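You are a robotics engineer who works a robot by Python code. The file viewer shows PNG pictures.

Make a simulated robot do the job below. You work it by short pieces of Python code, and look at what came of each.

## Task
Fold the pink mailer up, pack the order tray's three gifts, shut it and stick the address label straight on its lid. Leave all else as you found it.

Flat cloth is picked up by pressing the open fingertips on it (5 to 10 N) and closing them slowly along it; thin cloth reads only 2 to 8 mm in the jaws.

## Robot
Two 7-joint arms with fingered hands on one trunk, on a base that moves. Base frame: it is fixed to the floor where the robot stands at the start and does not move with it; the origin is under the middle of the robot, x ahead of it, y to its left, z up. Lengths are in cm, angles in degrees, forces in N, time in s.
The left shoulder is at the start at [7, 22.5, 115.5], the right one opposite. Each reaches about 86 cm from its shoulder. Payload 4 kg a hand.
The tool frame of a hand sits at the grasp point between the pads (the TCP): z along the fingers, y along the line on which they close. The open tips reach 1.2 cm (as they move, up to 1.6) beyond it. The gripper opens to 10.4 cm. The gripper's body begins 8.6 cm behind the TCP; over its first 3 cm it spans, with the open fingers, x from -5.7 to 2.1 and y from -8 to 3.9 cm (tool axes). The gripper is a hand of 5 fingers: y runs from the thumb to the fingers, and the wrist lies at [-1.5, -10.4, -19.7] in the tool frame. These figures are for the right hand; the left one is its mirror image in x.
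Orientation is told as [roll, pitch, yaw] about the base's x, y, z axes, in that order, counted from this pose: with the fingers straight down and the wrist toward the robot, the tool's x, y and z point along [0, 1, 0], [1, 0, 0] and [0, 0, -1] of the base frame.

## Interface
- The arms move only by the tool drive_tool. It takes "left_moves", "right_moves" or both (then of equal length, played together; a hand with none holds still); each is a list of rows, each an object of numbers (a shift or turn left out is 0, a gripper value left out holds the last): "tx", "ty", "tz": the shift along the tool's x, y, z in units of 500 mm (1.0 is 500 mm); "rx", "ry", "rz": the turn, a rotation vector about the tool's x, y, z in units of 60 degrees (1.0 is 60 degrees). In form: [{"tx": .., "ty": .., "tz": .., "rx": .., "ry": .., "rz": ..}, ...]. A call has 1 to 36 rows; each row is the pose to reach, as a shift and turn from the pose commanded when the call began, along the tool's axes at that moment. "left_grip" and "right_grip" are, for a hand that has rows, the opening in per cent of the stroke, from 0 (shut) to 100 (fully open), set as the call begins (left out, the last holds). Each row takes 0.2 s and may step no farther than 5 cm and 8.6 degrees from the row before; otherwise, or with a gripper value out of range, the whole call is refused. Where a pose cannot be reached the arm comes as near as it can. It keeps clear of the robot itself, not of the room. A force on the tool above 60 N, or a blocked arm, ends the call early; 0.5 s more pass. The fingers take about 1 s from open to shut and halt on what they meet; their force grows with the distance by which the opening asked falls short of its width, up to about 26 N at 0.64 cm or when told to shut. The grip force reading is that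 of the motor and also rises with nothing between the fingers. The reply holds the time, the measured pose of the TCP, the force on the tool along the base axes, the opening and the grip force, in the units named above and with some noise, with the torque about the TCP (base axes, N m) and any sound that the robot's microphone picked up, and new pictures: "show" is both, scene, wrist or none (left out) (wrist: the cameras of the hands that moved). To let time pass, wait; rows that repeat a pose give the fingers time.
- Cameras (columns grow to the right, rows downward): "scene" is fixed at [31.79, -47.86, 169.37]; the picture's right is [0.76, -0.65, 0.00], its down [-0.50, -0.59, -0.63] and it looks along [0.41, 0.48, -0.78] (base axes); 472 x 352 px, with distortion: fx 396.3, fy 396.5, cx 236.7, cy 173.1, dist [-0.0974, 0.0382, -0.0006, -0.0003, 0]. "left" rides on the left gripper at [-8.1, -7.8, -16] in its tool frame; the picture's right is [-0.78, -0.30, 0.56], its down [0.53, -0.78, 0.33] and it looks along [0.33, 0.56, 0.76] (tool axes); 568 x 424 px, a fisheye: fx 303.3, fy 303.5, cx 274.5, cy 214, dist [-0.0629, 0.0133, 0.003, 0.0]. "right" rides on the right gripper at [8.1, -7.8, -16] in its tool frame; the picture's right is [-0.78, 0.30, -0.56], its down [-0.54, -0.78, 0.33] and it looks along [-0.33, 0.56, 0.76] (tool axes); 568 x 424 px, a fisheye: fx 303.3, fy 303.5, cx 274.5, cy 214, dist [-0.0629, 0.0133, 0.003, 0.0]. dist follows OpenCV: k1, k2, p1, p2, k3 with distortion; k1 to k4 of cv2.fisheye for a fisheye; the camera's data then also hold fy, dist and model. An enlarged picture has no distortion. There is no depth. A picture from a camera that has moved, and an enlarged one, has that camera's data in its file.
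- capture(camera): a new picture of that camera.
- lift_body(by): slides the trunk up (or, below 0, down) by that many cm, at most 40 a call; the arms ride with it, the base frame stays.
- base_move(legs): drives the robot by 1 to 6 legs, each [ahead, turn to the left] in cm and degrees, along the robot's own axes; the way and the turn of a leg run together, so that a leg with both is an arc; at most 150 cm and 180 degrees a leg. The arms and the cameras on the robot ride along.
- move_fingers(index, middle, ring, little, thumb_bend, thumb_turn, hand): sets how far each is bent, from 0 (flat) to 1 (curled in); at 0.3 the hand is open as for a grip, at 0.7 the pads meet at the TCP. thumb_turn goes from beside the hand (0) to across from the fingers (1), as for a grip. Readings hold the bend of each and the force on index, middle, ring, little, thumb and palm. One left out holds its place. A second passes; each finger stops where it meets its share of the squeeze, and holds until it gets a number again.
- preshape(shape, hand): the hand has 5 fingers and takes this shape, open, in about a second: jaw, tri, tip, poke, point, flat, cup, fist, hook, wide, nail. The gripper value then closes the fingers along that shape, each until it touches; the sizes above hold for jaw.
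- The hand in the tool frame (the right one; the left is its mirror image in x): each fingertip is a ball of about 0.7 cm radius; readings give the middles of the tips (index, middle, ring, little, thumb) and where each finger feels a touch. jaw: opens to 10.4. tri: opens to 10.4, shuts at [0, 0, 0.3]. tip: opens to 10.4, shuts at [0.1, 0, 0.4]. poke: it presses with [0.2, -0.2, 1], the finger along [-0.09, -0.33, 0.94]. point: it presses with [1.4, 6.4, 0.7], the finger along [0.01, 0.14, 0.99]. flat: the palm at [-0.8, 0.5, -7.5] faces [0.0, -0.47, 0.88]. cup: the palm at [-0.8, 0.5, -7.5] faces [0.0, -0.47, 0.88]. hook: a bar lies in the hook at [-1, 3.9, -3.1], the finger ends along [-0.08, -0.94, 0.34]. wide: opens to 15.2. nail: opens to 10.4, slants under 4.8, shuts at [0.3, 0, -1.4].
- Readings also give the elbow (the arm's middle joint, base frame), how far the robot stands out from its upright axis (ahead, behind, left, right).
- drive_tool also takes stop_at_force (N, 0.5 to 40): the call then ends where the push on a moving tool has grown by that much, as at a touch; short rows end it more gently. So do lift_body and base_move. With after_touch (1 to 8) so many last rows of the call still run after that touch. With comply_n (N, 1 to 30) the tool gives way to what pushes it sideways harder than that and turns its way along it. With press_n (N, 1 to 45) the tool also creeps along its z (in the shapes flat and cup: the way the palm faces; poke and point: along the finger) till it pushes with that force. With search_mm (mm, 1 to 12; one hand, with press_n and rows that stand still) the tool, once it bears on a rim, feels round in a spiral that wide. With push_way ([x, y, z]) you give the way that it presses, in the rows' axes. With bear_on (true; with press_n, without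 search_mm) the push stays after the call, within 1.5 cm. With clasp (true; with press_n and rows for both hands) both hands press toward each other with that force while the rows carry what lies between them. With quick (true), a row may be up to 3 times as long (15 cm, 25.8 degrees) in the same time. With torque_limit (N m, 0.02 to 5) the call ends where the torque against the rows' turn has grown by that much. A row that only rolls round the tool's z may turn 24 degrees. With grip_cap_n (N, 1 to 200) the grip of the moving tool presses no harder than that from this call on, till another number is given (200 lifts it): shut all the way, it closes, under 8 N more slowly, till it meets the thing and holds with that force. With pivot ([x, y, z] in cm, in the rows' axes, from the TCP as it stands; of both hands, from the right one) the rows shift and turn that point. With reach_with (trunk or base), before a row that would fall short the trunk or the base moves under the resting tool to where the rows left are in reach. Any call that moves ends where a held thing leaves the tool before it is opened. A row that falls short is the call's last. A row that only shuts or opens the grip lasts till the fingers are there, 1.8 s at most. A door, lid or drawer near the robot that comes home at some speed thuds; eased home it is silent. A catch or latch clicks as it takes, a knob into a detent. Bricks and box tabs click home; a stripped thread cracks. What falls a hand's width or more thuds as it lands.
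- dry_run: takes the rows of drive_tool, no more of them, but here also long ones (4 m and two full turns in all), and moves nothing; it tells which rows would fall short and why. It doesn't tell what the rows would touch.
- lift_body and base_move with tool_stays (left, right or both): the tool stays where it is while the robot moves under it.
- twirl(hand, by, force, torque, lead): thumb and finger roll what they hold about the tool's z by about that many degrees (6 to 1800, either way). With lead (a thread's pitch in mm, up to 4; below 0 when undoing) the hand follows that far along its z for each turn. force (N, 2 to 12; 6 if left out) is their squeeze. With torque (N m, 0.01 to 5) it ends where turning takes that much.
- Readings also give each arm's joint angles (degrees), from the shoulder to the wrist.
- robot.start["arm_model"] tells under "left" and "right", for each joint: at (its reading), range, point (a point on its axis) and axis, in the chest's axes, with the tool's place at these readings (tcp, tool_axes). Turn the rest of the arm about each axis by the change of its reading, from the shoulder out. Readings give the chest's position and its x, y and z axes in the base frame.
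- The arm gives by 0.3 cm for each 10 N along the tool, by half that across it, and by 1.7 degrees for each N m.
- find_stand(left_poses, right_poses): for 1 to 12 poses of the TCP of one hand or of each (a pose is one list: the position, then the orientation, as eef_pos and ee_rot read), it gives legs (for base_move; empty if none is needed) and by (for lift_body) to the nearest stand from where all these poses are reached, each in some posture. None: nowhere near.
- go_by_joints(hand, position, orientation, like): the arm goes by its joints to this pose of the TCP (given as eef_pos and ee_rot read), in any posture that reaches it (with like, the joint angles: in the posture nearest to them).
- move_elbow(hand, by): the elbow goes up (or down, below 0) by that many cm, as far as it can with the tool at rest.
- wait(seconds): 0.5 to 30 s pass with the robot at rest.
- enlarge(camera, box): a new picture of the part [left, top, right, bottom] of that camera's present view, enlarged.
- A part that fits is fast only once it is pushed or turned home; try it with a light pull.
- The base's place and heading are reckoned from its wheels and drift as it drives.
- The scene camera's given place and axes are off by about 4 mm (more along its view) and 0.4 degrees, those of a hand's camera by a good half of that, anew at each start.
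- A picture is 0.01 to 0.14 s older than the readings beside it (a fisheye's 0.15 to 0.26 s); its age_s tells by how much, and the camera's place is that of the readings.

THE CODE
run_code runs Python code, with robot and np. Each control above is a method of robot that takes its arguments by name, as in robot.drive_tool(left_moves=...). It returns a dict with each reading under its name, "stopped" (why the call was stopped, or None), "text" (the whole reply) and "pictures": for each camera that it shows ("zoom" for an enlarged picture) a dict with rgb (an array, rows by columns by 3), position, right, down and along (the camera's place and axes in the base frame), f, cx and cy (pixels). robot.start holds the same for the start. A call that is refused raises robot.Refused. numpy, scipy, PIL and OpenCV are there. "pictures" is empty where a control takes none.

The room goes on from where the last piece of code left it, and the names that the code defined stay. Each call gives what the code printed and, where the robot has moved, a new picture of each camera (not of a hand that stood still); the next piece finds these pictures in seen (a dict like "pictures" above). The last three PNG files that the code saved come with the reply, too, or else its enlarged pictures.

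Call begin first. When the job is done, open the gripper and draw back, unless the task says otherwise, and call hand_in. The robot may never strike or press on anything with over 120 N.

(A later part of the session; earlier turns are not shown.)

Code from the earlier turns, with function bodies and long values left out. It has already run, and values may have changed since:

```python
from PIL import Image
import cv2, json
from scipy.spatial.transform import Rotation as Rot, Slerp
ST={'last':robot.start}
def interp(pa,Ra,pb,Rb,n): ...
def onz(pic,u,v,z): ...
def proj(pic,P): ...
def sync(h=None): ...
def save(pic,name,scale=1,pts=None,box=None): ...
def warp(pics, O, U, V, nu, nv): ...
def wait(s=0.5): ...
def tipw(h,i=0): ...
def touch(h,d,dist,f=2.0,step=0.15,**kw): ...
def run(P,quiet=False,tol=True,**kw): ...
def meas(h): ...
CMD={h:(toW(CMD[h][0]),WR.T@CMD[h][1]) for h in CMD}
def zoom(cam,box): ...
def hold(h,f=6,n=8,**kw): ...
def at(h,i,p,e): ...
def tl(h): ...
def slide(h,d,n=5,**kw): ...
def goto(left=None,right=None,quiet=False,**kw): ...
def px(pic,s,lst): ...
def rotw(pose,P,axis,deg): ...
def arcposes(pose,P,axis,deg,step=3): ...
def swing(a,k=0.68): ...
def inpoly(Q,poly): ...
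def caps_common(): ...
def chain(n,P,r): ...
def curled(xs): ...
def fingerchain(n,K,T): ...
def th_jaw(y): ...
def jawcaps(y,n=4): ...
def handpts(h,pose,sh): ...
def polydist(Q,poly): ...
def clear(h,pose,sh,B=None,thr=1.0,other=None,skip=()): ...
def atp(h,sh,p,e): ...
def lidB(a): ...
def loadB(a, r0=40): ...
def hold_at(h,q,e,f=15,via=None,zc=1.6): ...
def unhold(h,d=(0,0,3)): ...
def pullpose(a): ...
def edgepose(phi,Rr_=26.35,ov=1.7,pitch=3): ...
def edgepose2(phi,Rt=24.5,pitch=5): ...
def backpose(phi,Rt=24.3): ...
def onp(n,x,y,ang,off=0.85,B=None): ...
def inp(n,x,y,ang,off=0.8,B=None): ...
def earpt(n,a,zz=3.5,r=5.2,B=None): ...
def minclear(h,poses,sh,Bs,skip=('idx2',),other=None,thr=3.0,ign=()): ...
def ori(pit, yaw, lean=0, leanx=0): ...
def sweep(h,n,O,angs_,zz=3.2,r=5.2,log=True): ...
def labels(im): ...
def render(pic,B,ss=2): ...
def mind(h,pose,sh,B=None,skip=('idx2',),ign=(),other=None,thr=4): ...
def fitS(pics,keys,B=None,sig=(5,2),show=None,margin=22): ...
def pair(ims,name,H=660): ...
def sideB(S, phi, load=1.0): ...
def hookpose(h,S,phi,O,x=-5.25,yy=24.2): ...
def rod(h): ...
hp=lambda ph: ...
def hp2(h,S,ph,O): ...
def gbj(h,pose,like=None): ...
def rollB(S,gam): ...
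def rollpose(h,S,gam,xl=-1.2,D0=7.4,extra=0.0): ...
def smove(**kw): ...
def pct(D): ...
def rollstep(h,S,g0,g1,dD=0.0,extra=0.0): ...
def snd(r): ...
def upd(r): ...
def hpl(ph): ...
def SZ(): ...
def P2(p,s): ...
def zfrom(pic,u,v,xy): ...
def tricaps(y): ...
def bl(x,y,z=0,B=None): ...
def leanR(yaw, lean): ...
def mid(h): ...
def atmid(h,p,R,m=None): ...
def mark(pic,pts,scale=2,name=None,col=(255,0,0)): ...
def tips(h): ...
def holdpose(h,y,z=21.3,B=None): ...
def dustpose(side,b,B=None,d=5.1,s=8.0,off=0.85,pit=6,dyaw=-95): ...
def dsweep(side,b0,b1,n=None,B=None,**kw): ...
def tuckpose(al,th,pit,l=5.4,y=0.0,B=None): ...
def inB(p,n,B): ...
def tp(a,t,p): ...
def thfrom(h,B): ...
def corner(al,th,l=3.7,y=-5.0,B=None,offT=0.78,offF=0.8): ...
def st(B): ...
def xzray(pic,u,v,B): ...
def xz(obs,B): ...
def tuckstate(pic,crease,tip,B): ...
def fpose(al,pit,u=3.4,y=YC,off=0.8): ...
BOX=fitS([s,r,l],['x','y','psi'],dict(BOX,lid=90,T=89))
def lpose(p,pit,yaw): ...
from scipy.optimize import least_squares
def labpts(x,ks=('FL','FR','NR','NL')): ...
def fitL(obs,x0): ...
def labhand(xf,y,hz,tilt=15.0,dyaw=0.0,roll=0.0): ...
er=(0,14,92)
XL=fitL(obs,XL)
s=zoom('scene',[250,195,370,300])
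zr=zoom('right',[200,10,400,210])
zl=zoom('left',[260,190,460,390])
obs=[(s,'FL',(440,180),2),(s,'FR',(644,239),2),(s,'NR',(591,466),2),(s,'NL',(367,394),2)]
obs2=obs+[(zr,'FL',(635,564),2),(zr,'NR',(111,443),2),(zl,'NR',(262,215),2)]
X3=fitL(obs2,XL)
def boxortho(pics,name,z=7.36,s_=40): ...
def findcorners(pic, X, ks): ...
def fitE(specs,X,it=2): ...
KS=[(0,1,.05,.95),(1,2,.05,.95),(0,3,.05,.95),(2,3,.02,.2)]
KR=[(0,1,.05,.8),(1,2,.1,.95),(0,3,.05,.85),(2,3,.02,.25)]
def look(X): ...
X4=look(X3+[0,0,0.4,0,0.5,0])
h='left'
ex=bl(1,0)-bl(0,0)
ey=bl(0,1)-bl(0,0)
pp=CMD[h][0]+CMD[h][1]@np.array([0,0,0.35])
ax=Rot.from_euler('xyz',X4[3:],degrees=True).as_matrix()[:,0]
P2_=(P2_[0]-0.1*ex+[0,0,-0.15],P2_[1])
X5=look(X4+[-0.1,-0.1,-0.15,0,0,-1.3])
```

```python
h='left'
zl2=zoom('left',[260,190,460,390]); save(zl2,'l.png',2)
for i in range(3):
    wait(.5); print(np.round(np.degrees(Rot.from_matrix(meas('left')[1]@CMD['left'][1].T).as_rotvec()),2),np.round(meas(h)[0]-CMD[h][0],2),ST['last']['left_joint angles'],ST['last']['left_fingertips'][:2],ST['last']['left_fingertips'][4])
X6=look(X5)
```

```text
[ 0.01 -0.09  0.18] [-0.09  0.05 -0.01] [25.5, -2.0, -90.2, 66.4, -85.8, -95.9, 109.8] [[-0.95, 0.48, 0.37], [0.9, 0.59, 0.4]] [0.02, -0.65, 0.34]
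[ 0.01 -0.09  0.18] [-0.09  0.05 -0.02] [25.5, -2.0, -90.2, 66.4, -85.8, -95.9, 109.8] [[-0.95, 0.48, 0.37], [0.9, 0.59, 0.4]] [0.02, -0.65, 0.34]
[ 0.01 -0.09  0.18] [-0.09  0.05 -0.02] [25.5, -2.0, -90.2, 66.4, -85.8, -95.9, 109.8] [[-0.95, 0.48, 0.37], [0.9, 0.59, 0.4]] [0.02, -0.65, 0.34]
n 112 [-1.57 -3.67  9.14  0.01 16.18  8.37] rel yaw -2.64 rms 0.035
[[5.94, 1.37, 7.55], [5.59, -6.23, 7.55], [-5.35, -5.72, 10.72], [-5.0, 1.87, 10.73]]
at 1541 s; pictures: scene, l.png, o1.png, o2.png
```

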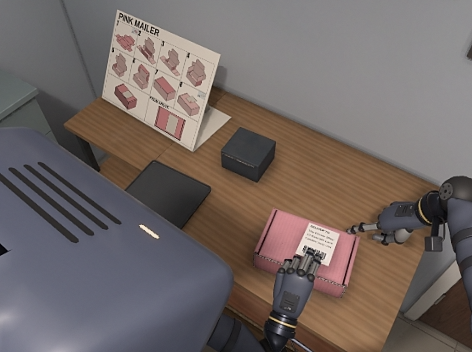

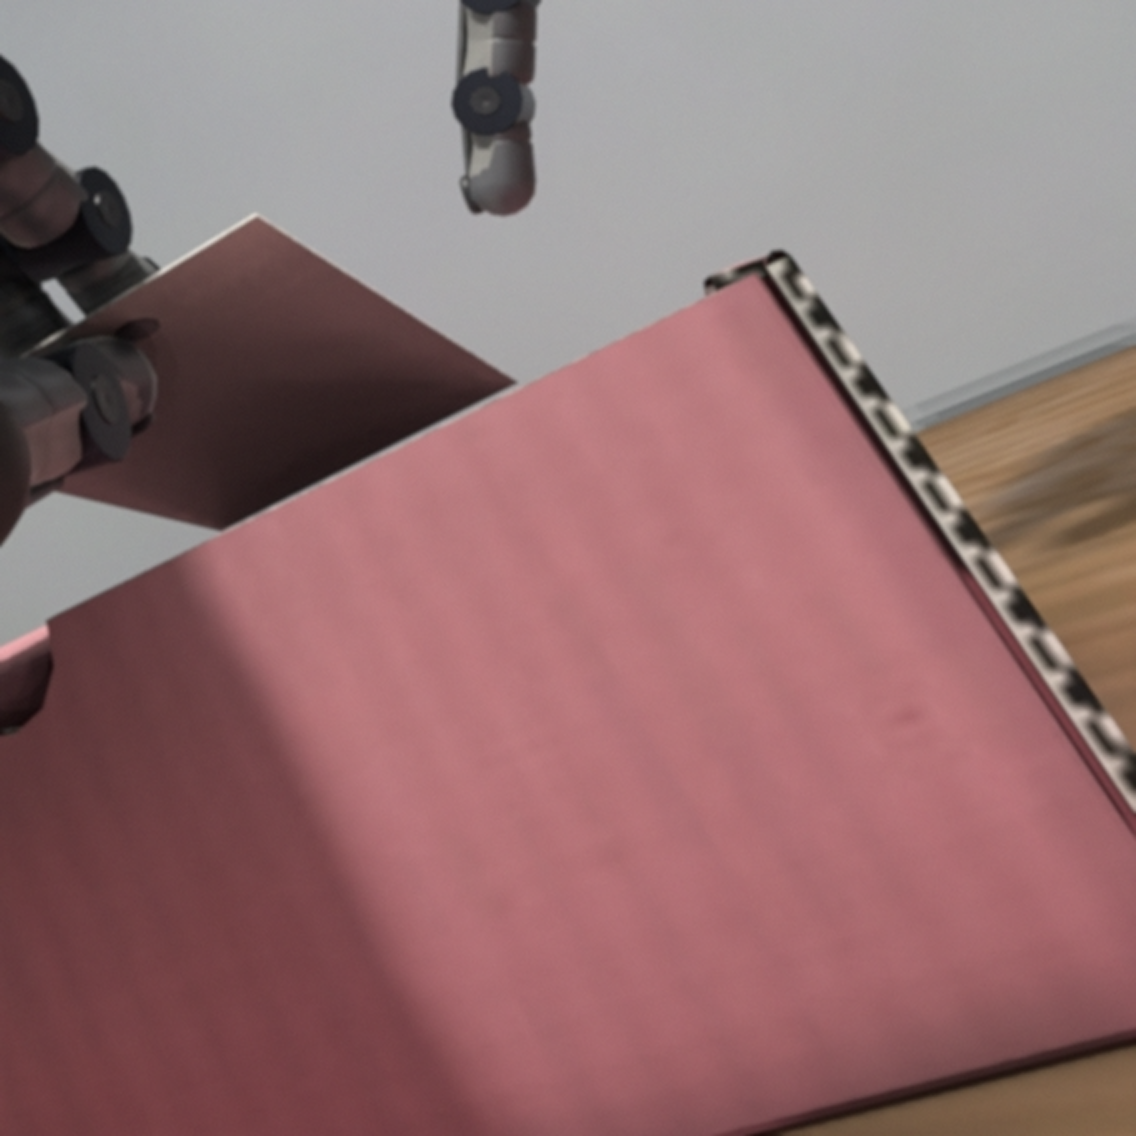

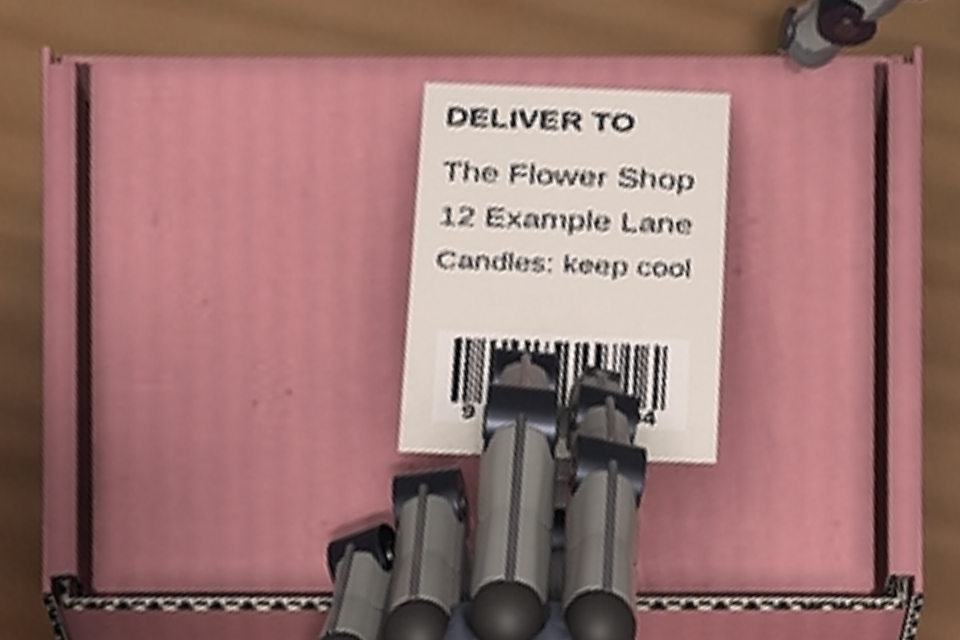

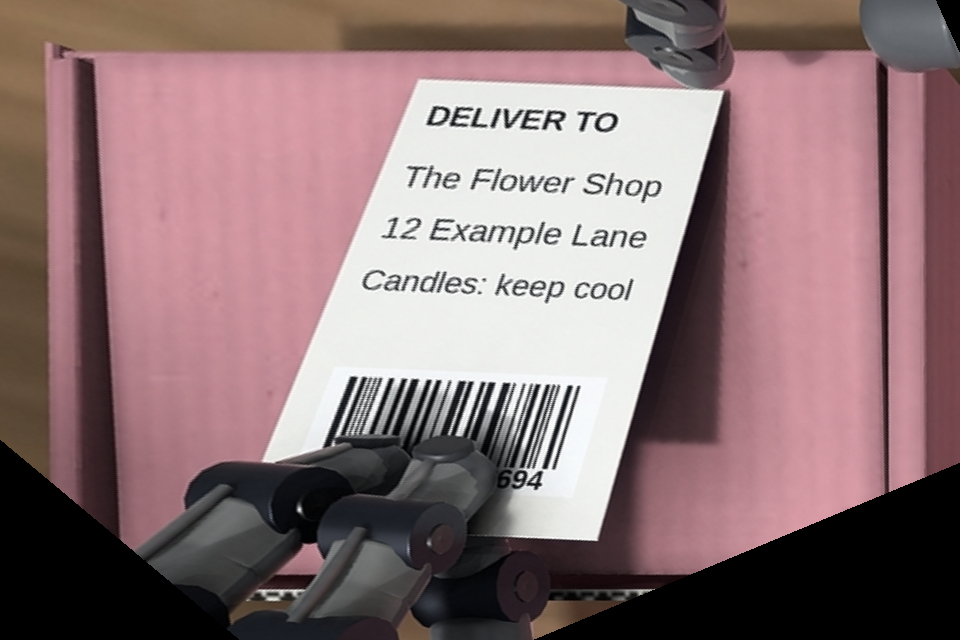

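```python
h='left'
def turn(d,dz=0.0,dx=0.0,dy=0.0):
    pp=CMD[h][0]+CMD[h][1]@np.array([0,0,0.35]); Q=rotw(CMD[h],pp,[0,0,1],d); Q=(Q[0]+dx*ex+dy*ey+[0,0,dz],Q[1])
    run({h:interp(*CMD[h],*Q,6)},quiet=True); wait(1.0)
turn(2.0)
X7=look(X6+[0,0.15,0,0,0,2.0])
```

```text
n 111 [-1.52 -3.46  9.09  0.44 16.37 10.25] rel yaw -0.76 rms 0.035
[[5.92, 1.74, 7.51], [5.8, -5.86, 7.46], [-5.14, -5.71, 10.67], [-5.02, 1.89, 10.73]]
at 1544 s; pictures: scene, o1.png, o2.png
```

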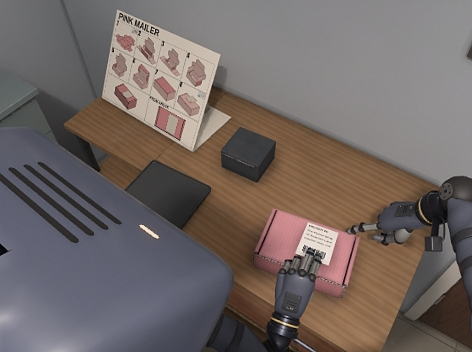

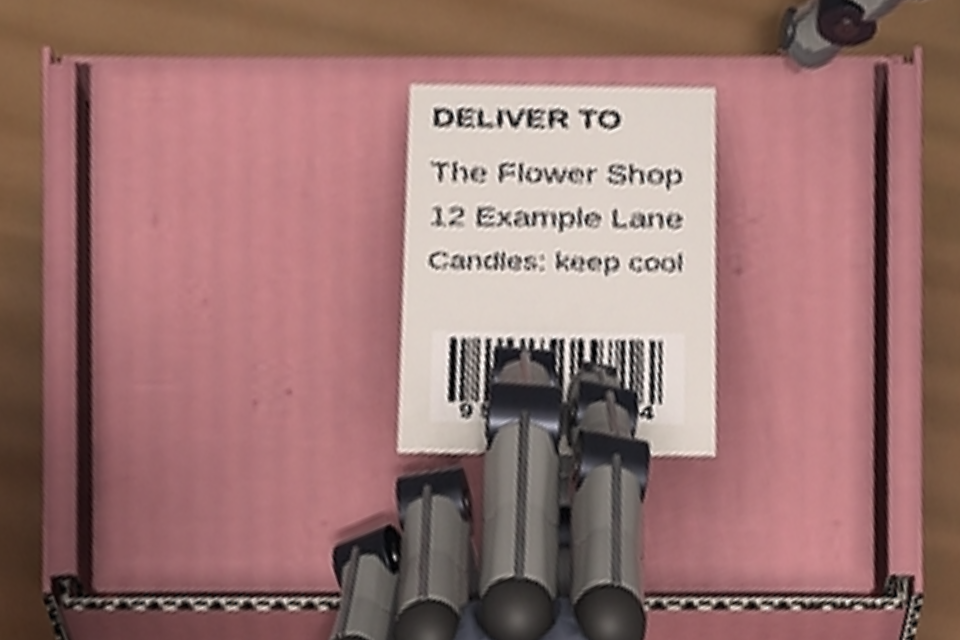

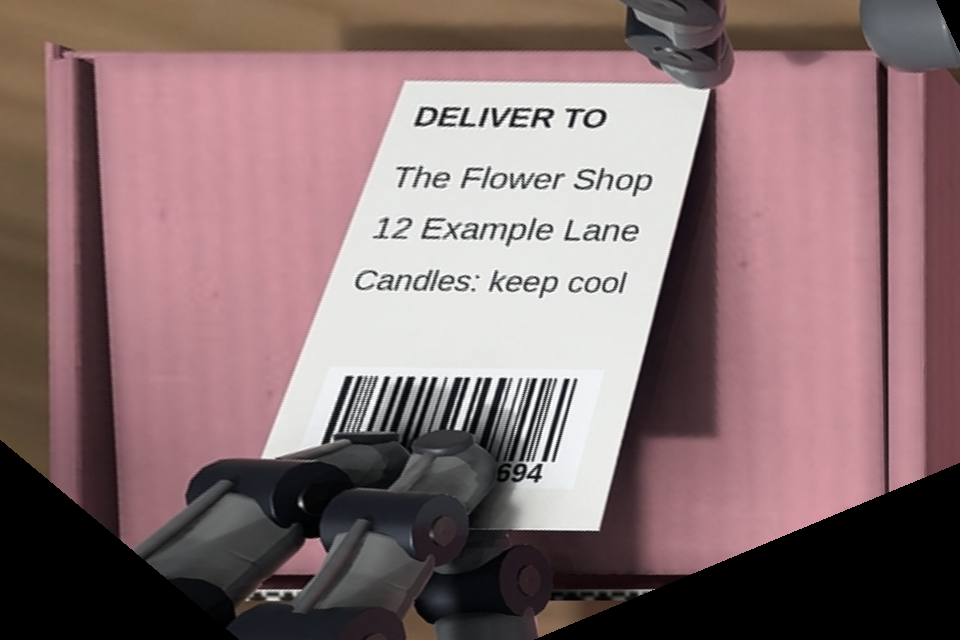

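```python
h='left'
turn(0.8,dz=-0.05,dx=-0.05)
X8=look(X7+[0,0.05,-0.05,0,0,0.8])
yc=np.mean([inB(p,'base',BOX)[1] for p in labpts(X8)[:2]]); xf=np.mean([inB(p,'base',BOX)[0] for p in labpts(X8)[:2]])
qr=bl(xf-0.75,yc-0.05,8.35)
goto(right=[at('right',0,qr+[0,0,1.5],er),at('right',0,qr+[0,0,0.6],er)],quiet=True); wait(.5)
d=qr-tipw('right',0); slide('right',[d[0],d[1],0],2); wait(.5); print(np.round(inB(tipw('right',0),'base',BOX),2))
r=touch('right',[0,0,-1],1.2,f=1.5,step=0.08,quiet=True); wait(.7); print(r['stopped'],np.round(inB(tipw('right',0),'base',BOX),2),tl('right'),tl('left'))
KS=[(0,1,.05,.35),(1,2,.25,.95),(0,3,.05,.95),(2,3,.02,.2)]; KR=[(0,1,.02,.25),(1,2,.45,.95),(0,3,.05,.85),(2,3,.02,.25)]
X9=look(X8)
```

```text
n 111 [-1.67 -3.44  9.06 -0.24 15.97 12.1 ] rel yaw 1.08 rms 0.031
[[5.64, 1.97, 7.48], [5.79, -5.63, 7.51], [-5.16, -5.84, 10.64], [-5.32, 1.76, 10.61]]
[ 4.93 -1.71  8.9 ]
  >> stopped in row 12 (right hand): the force on the tool changed by as much as was asked; the commanded pose now lies on the row's line, as far along as the tool got
stopped in row 12 (right hand): the force on the tool changed by as much as was asked; the commanded pose now lies on the row's line, as far along as the tool got [ 5.   -1.5   8.18] right: F [-0.2  0.2  0.5] ff [0.2, 0.0, 0.0, 0.0, 0.1, 0.0] touch [None, None, None, None, None] left: F [-0.2 -0.4 -0.2] ff [2.9, 3.1, 0.1, 0.1, 6.0, 0.1] touch [[-5.69, -5.16, 10.49], [-6.04, -3.4, 10.52], None, None, [-5.95, -4.26, 10.41]]
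n 102 [-1.72 -3.48  9.    0.05 16.67 10.93] rel yaw -0.09 rms 0.095
[[5.65, 1.82, 7.37], [5.64, -5.78, 7.36], [-5.29, -5.76, 10.63], [-5.27, 1.84, 10.64]]
at 1555 s; pictures: scene, right, o1.png, o2.png
```

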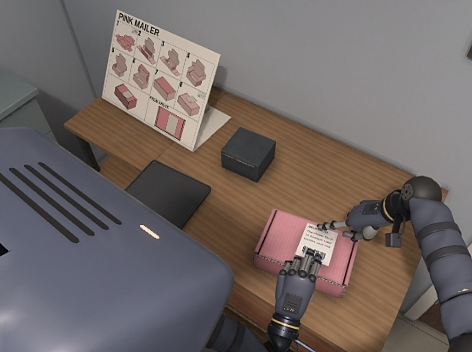

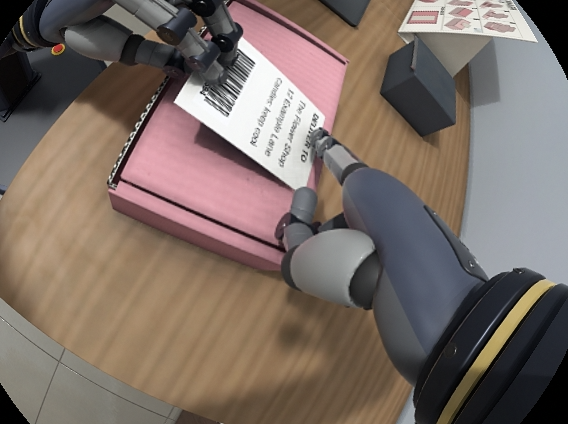

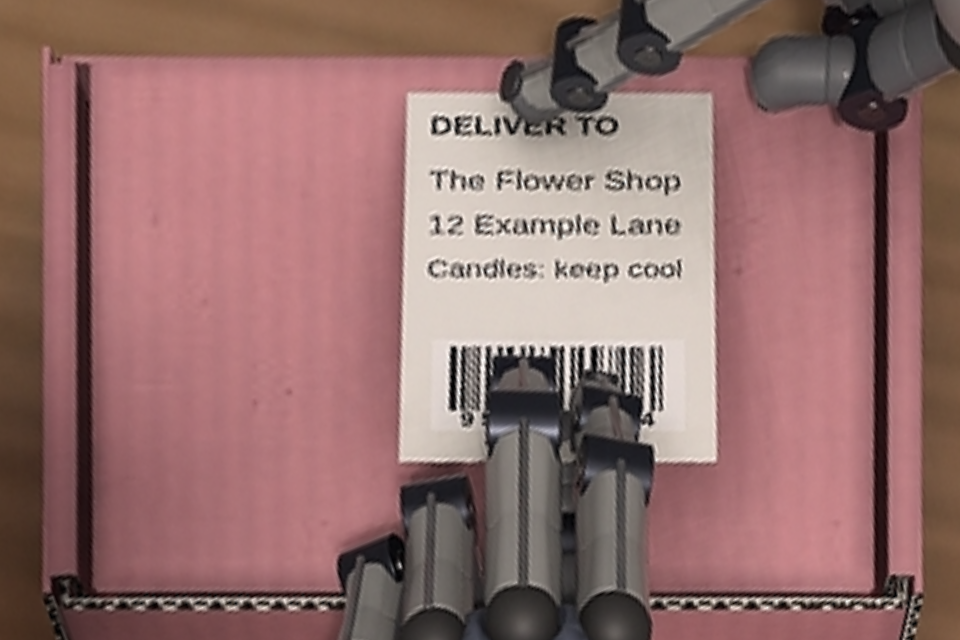

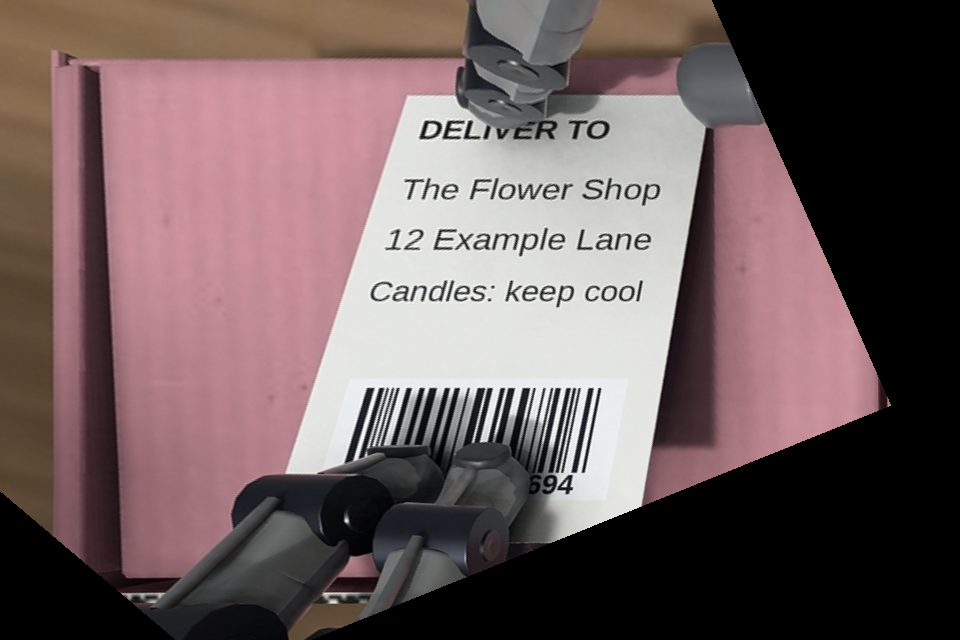

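```python
hold('right',3,n=8,quiet=True,push_way=list(map(float,CMD['right'][1].T@np.array([0,0,-1.])))); wait(1.0); print(tl('right'),tl('left'))
KR=[(0,1,.02,.18),(1,2,.3,.7),(0,3,.05,.85)]
X10=look(X9)
```

```text
right: F [0.5 2.5 4.5] ff [3.8, 0.1, 0.0, 0.0, 0.0, 0.0] touch [[2.87, -2.26, 7.64], None, None, None, None] left: F [-0.1 -0.3 -0.1] ff [2.8, 3.1, 0.0, 0.1, 6.3, 0.0] touch [[-5.69, -5.07, 10.44], [-6.03, -3.38, 10.36], None, None, [-5.85, -4.31, 10.37]]
n 97 [-1.68 -3.5   8.93  1.01 16.78 10.17] rel yaw -0.84 rms 0.079
[[5.75, 1.72, 7.35], [5.6, -5.88, 7.22], [-5.31, -5.72, 10.51], [-5.16, 1.88, 10.64]]
at 1558 s; pictures: scene, o1.png, o2.png
```

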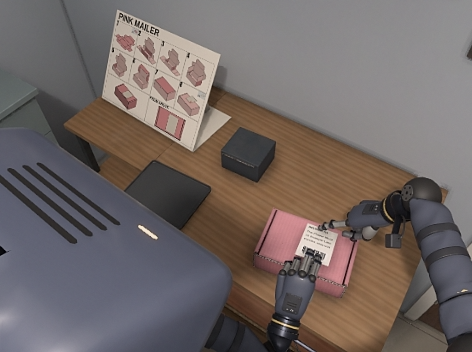

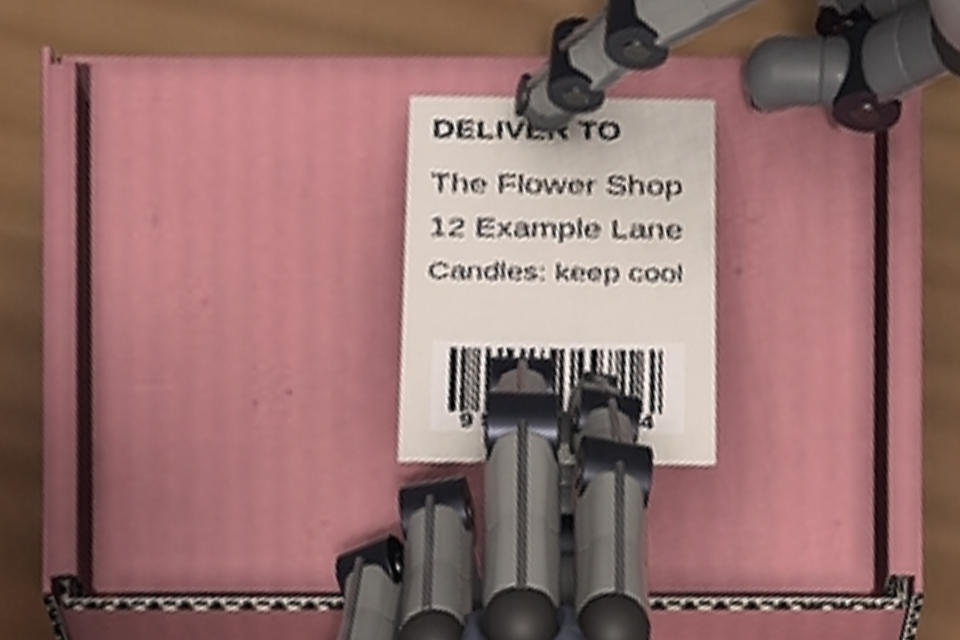

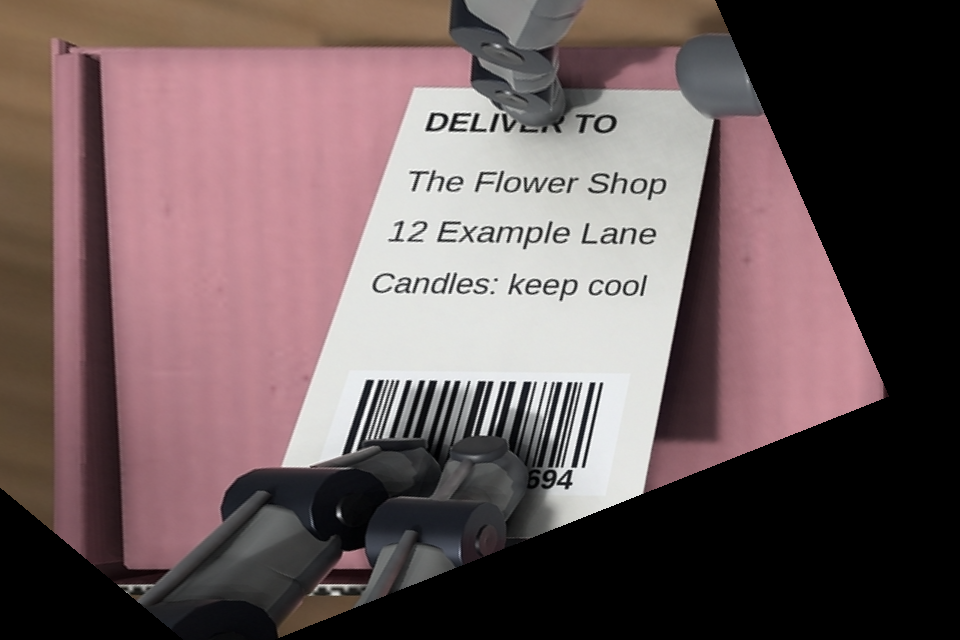

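```python
h='left'
turn(0.5,dy=-0.11); X11=look(X10)
p,R=CMD[h]; t0=tipw(h,4); print(np.round(inB(t0,'base',BOX)+[0,0,.1],2))
run({h:[(p+np.array([0,0,0.42])*k/3,R) for k in (1,2,3,3,3)]},quiet=True,left_grip=8); wait(.7)
print(tl(h),np.round(inB(tipw(h,4),'base',BOX)+[0,0,.1],2),tl('right'))
X12=look(X11); zl=zoom('left',[260,190,460,390]); save(zl,'l.png',2)
```

```text
n 97 [-1.76 -3.54  9.01  0.73 16.96 10.93] rel yaw -0.08 rms 0.061
[[5.61, 1.77, 7.39], [5.57, -5.83, 7.3], [-5.34, -5.81, 10.63], [-5.3, 1.79, 10.72]]
[-4.27 -1.93  9.91]
left: F [-0.2 -0.3 -0.5] ff [0.1, 0.1, 0.0, 0.0, 0.1, 0.0] touch [None, None, None, None, None] [-4.47 -1.99  9.77] right: F [0.4 1.  3.8] ff [2.3, 0.0, 0.1, 0.1, 0.0, 0.0] touch [[2.72, -2.25, 7.53], None, None, None, None]
n 97 [-1.9  -3.57  9.08  0.49 17.81 11.01] rel yaw -0.01 rms 0.078
[[5.43, 1.78, 7.37], [5.41, -5.82, 7.31], [-5.44, -5.82, 10.79], [-5.42, 1.78, 10.86]]
at 1563 s; pictures: scene, left, o1.png, o2.png, l.png
```

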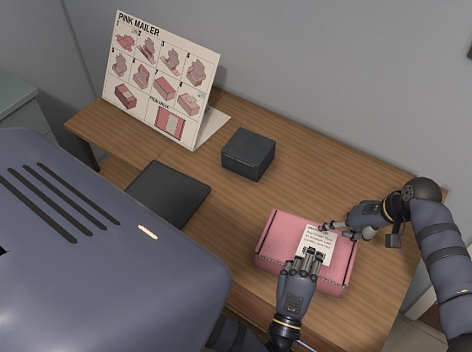

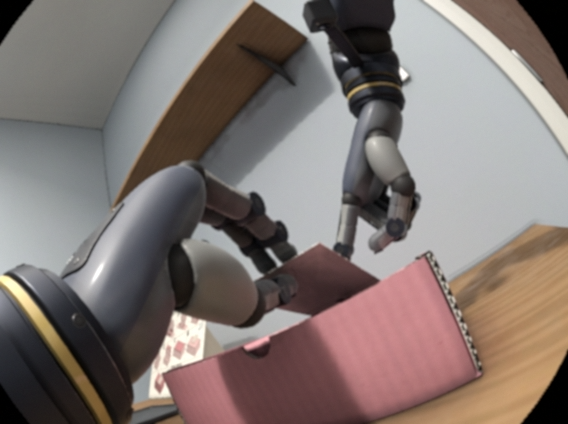

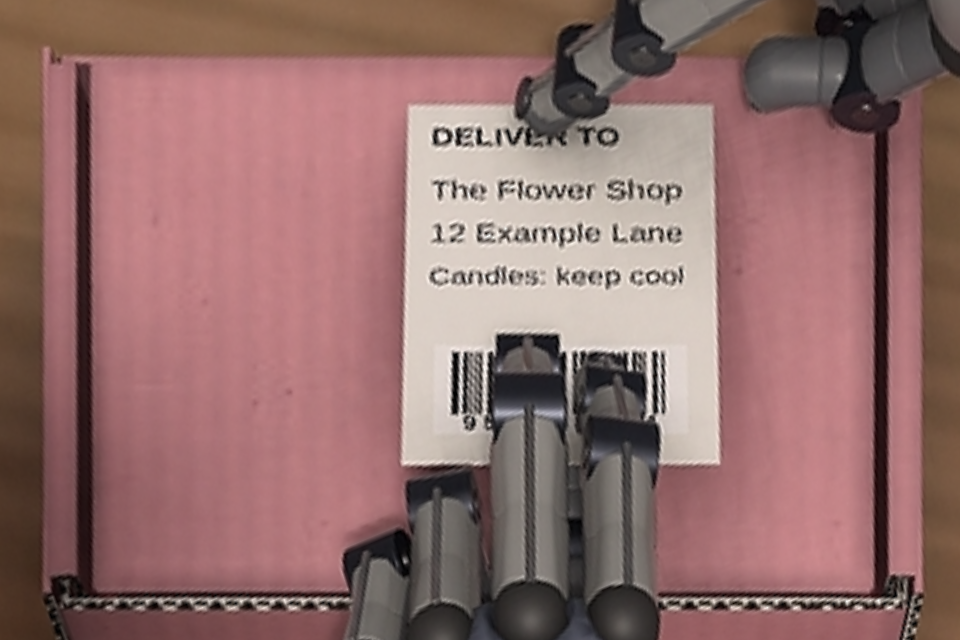

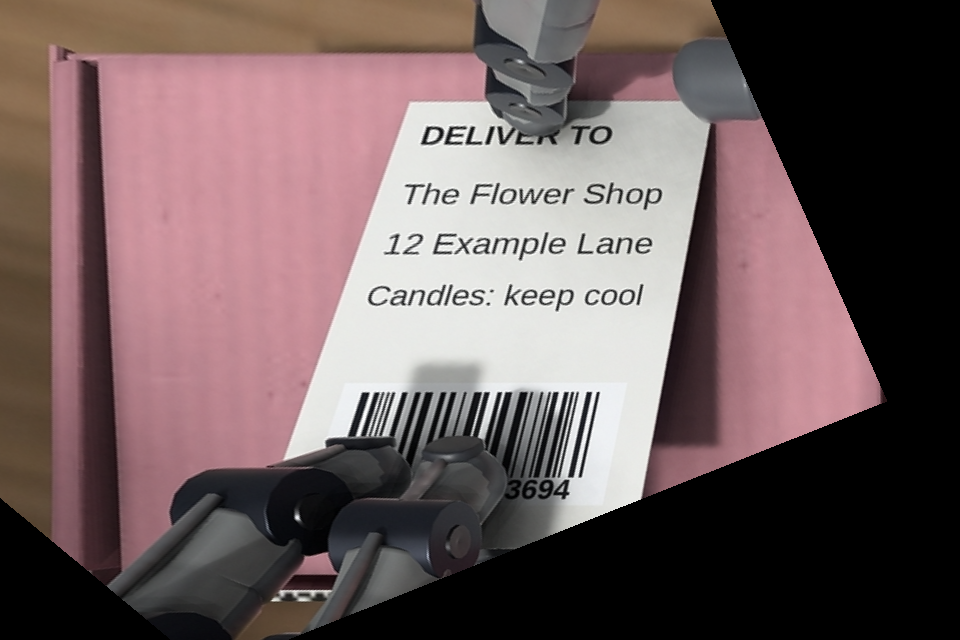

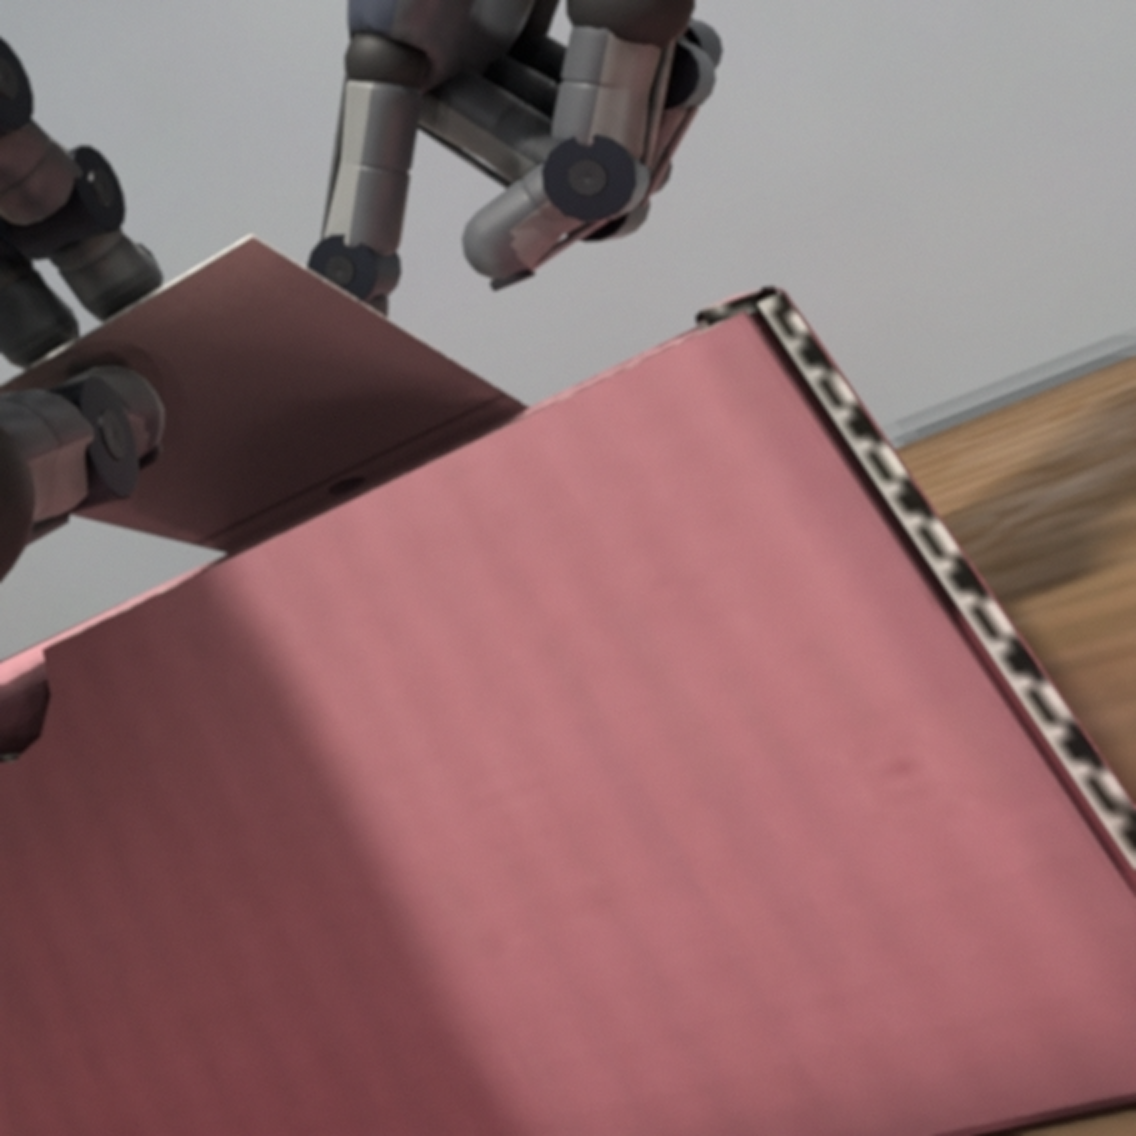

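```python
sync('right'); p,R=CMD['right']; pw=list(map(float,R.T@np.array([0,0,-1.])))
run({'right':[(p+ex*0.35*min(k,5)/5,R) for k in range(1,8)]},quiet=True,press_n=3,bear_on=True,push_way=pw); wait(.7); print(tl('right'))
X13=look(X12+[0.2,0,0,0,0,0])
```

```text
right: F [-0.2  0.2  3. ] ff [2.1, 0.0, 0.0, 0.0, 0.1, 0.1] touch [[3.22, -2.41, 7.29], None, None, None, None]
n 96 [-1.99 -3.66  9.15  0.5  17.51 11.36] rel yaw 0.35 rms 0.017
[[5.31, 1.74, 7.46], [5.34, -5.86, 7.4], [-5.54, -5.93, 10.83], [-5.56, 1.67, 10.9]]
at 1565 s; pictures: scene, right, o1.png, o2.png
```

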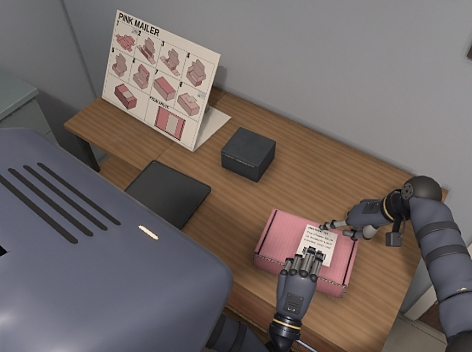

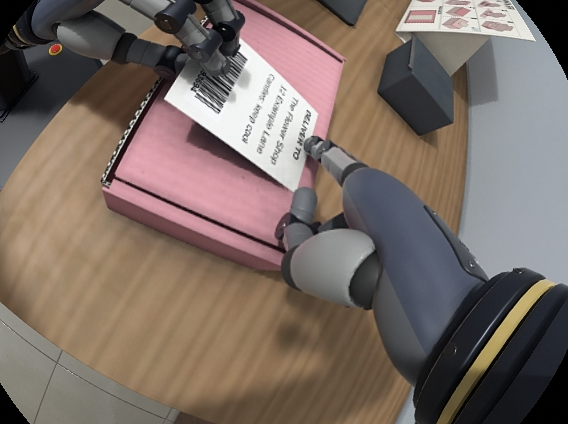

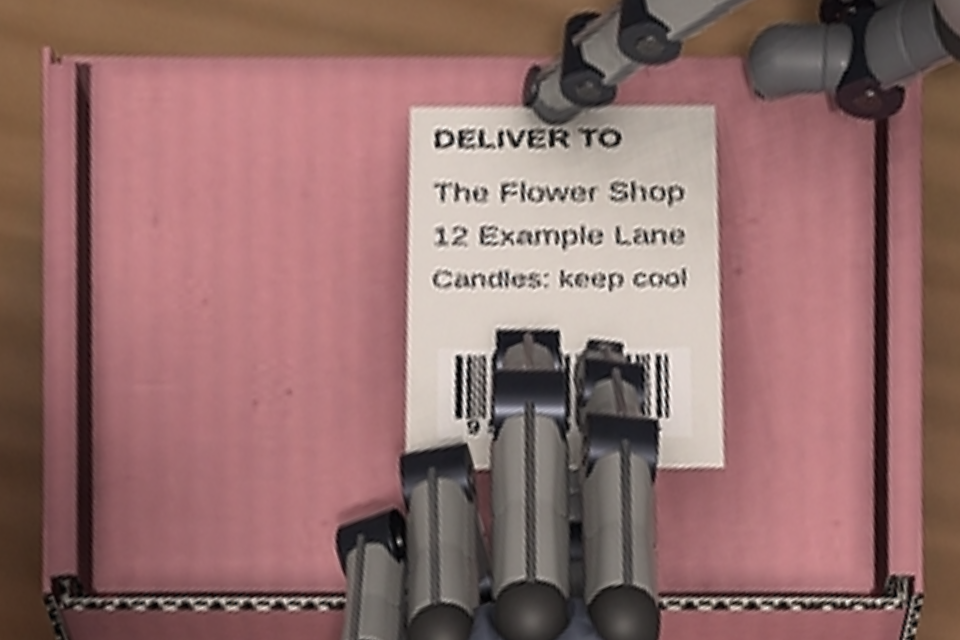

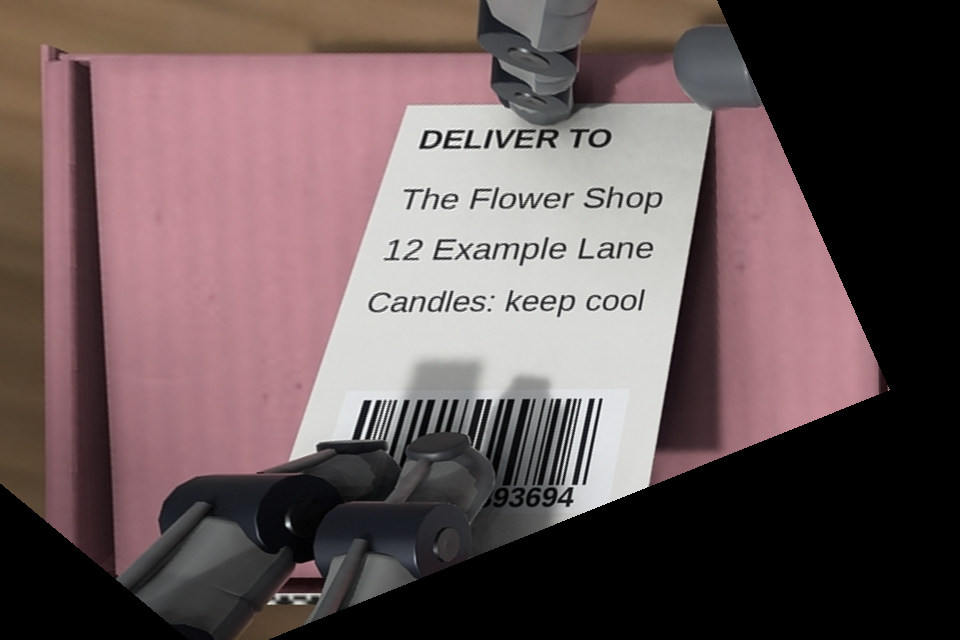

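```python
h='left'
p,R=CMD[h]
run({h:[(p+np.array([0,0,-0.42])*k/3,R) for k in (0,1,2,3,3,3)]},quiet=True,left_grip=0); wait(.7); print(tl(h),tl('right'))
unhold('right',(0,0,1.2))
X14=look(X13)
```

```text
left: F [-0.3 -0.3  0. ] ff [2.3, 3.7, 0.0, 0.0, 6.0, 0.0] touch [[-5.72, -5.16, 10.43], [-6.18, -3.51, 10.42], None, None, [-5.97, -4.38, 10.38]] right: F [0.1 1.  1.7] ff [3.6, 0.1, 0.0, 0.0, 0.0, 0.0] touch [[3.18, -1.84, 7.4], None, None, None, None]
n 97 [-1.88 -3.41  9.27 -3.44 15.98 11.79] rel yaw 0.77 rms 0.021
[[5.41, 2.0, 7.48], [5.64, -5.58, 7.92], [-5.32, -5.73, 11.06], [-5.55, 1.85, 10.62]]
at 1570 s; pictures: scene, right, left, o1.png, o2.png
```

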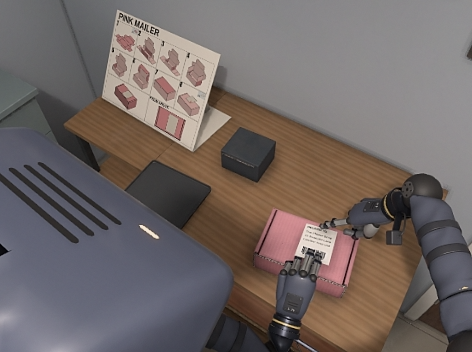

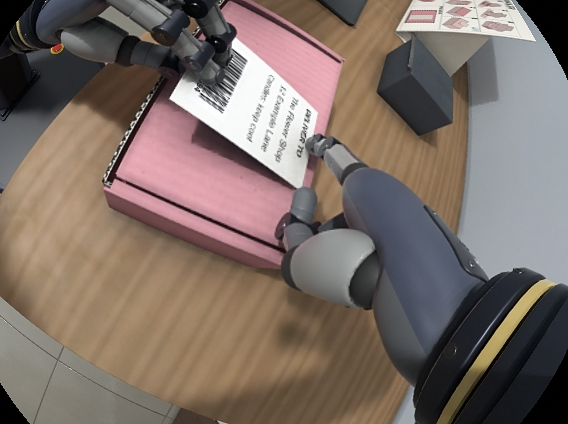

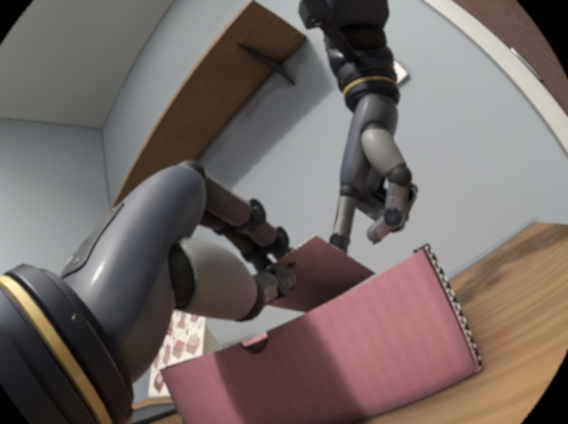

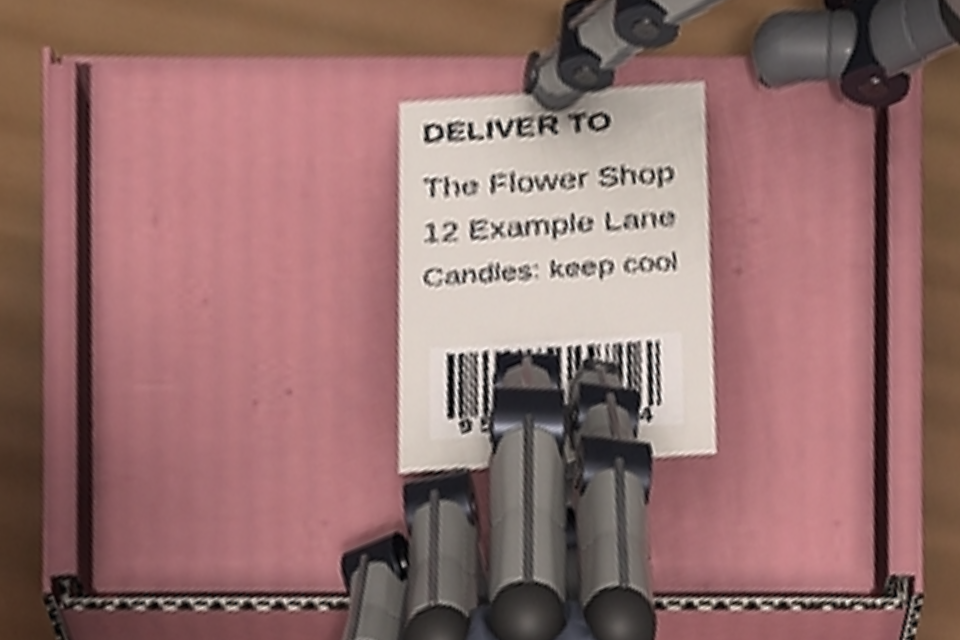

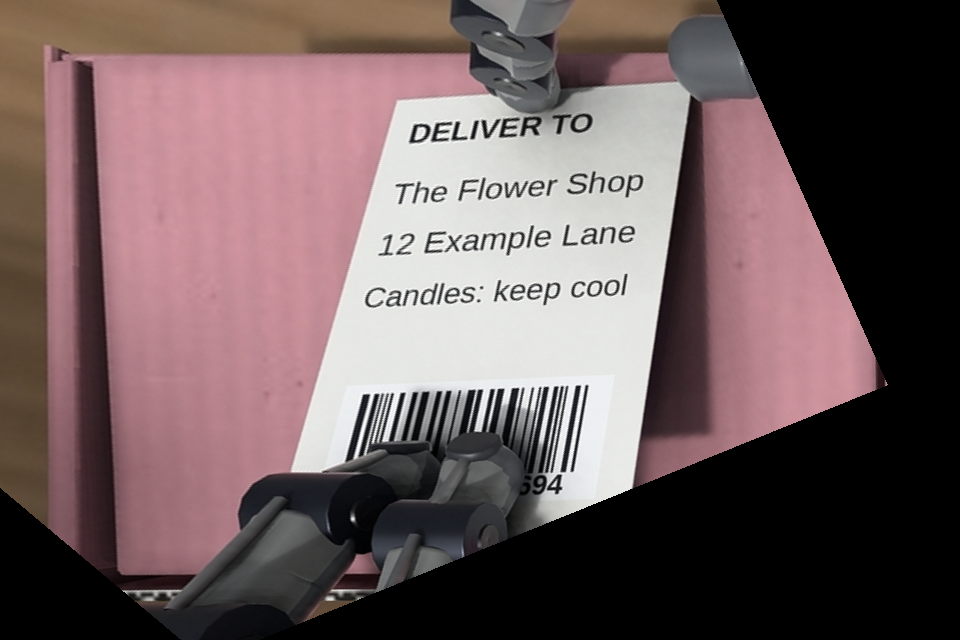

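```python
h='left'
slide('right',[0,0,0.5],2)
pp=CMD[h][0]+CMD[h][1]@np.array([0,0,0.35]); ax=Rot.from_euler('xyz',X14[3:],degrees=True).as_matrix()[:,0]
Q=rotw(rotw(CMD[h],pp,ax,3.4),pp,[0,0,1],-0.6); Q=(Q[0]+0.5*ex+[0,0,-0.1],Q[1])
run({h:interp(*CMD[h],*Q,8)},quiet=True); wait(1.0)
X15=look(X14+[0.49,0.05,-0.1,3.4,0,-0.6])
```

```text
n 97 [-1.42 -3.24  8.99  0.03 16.7  12.14] rel yaw 1.13 rms 0.073
[[5.91, 2.11, 7.35], [6.06, -5.49, 7.35], [-4.85, -5.7, 10.62], [-5.0, 1.9, 10.63]]
at 1574 s; pictures: scene, right, left, o1.png, o2.png
```

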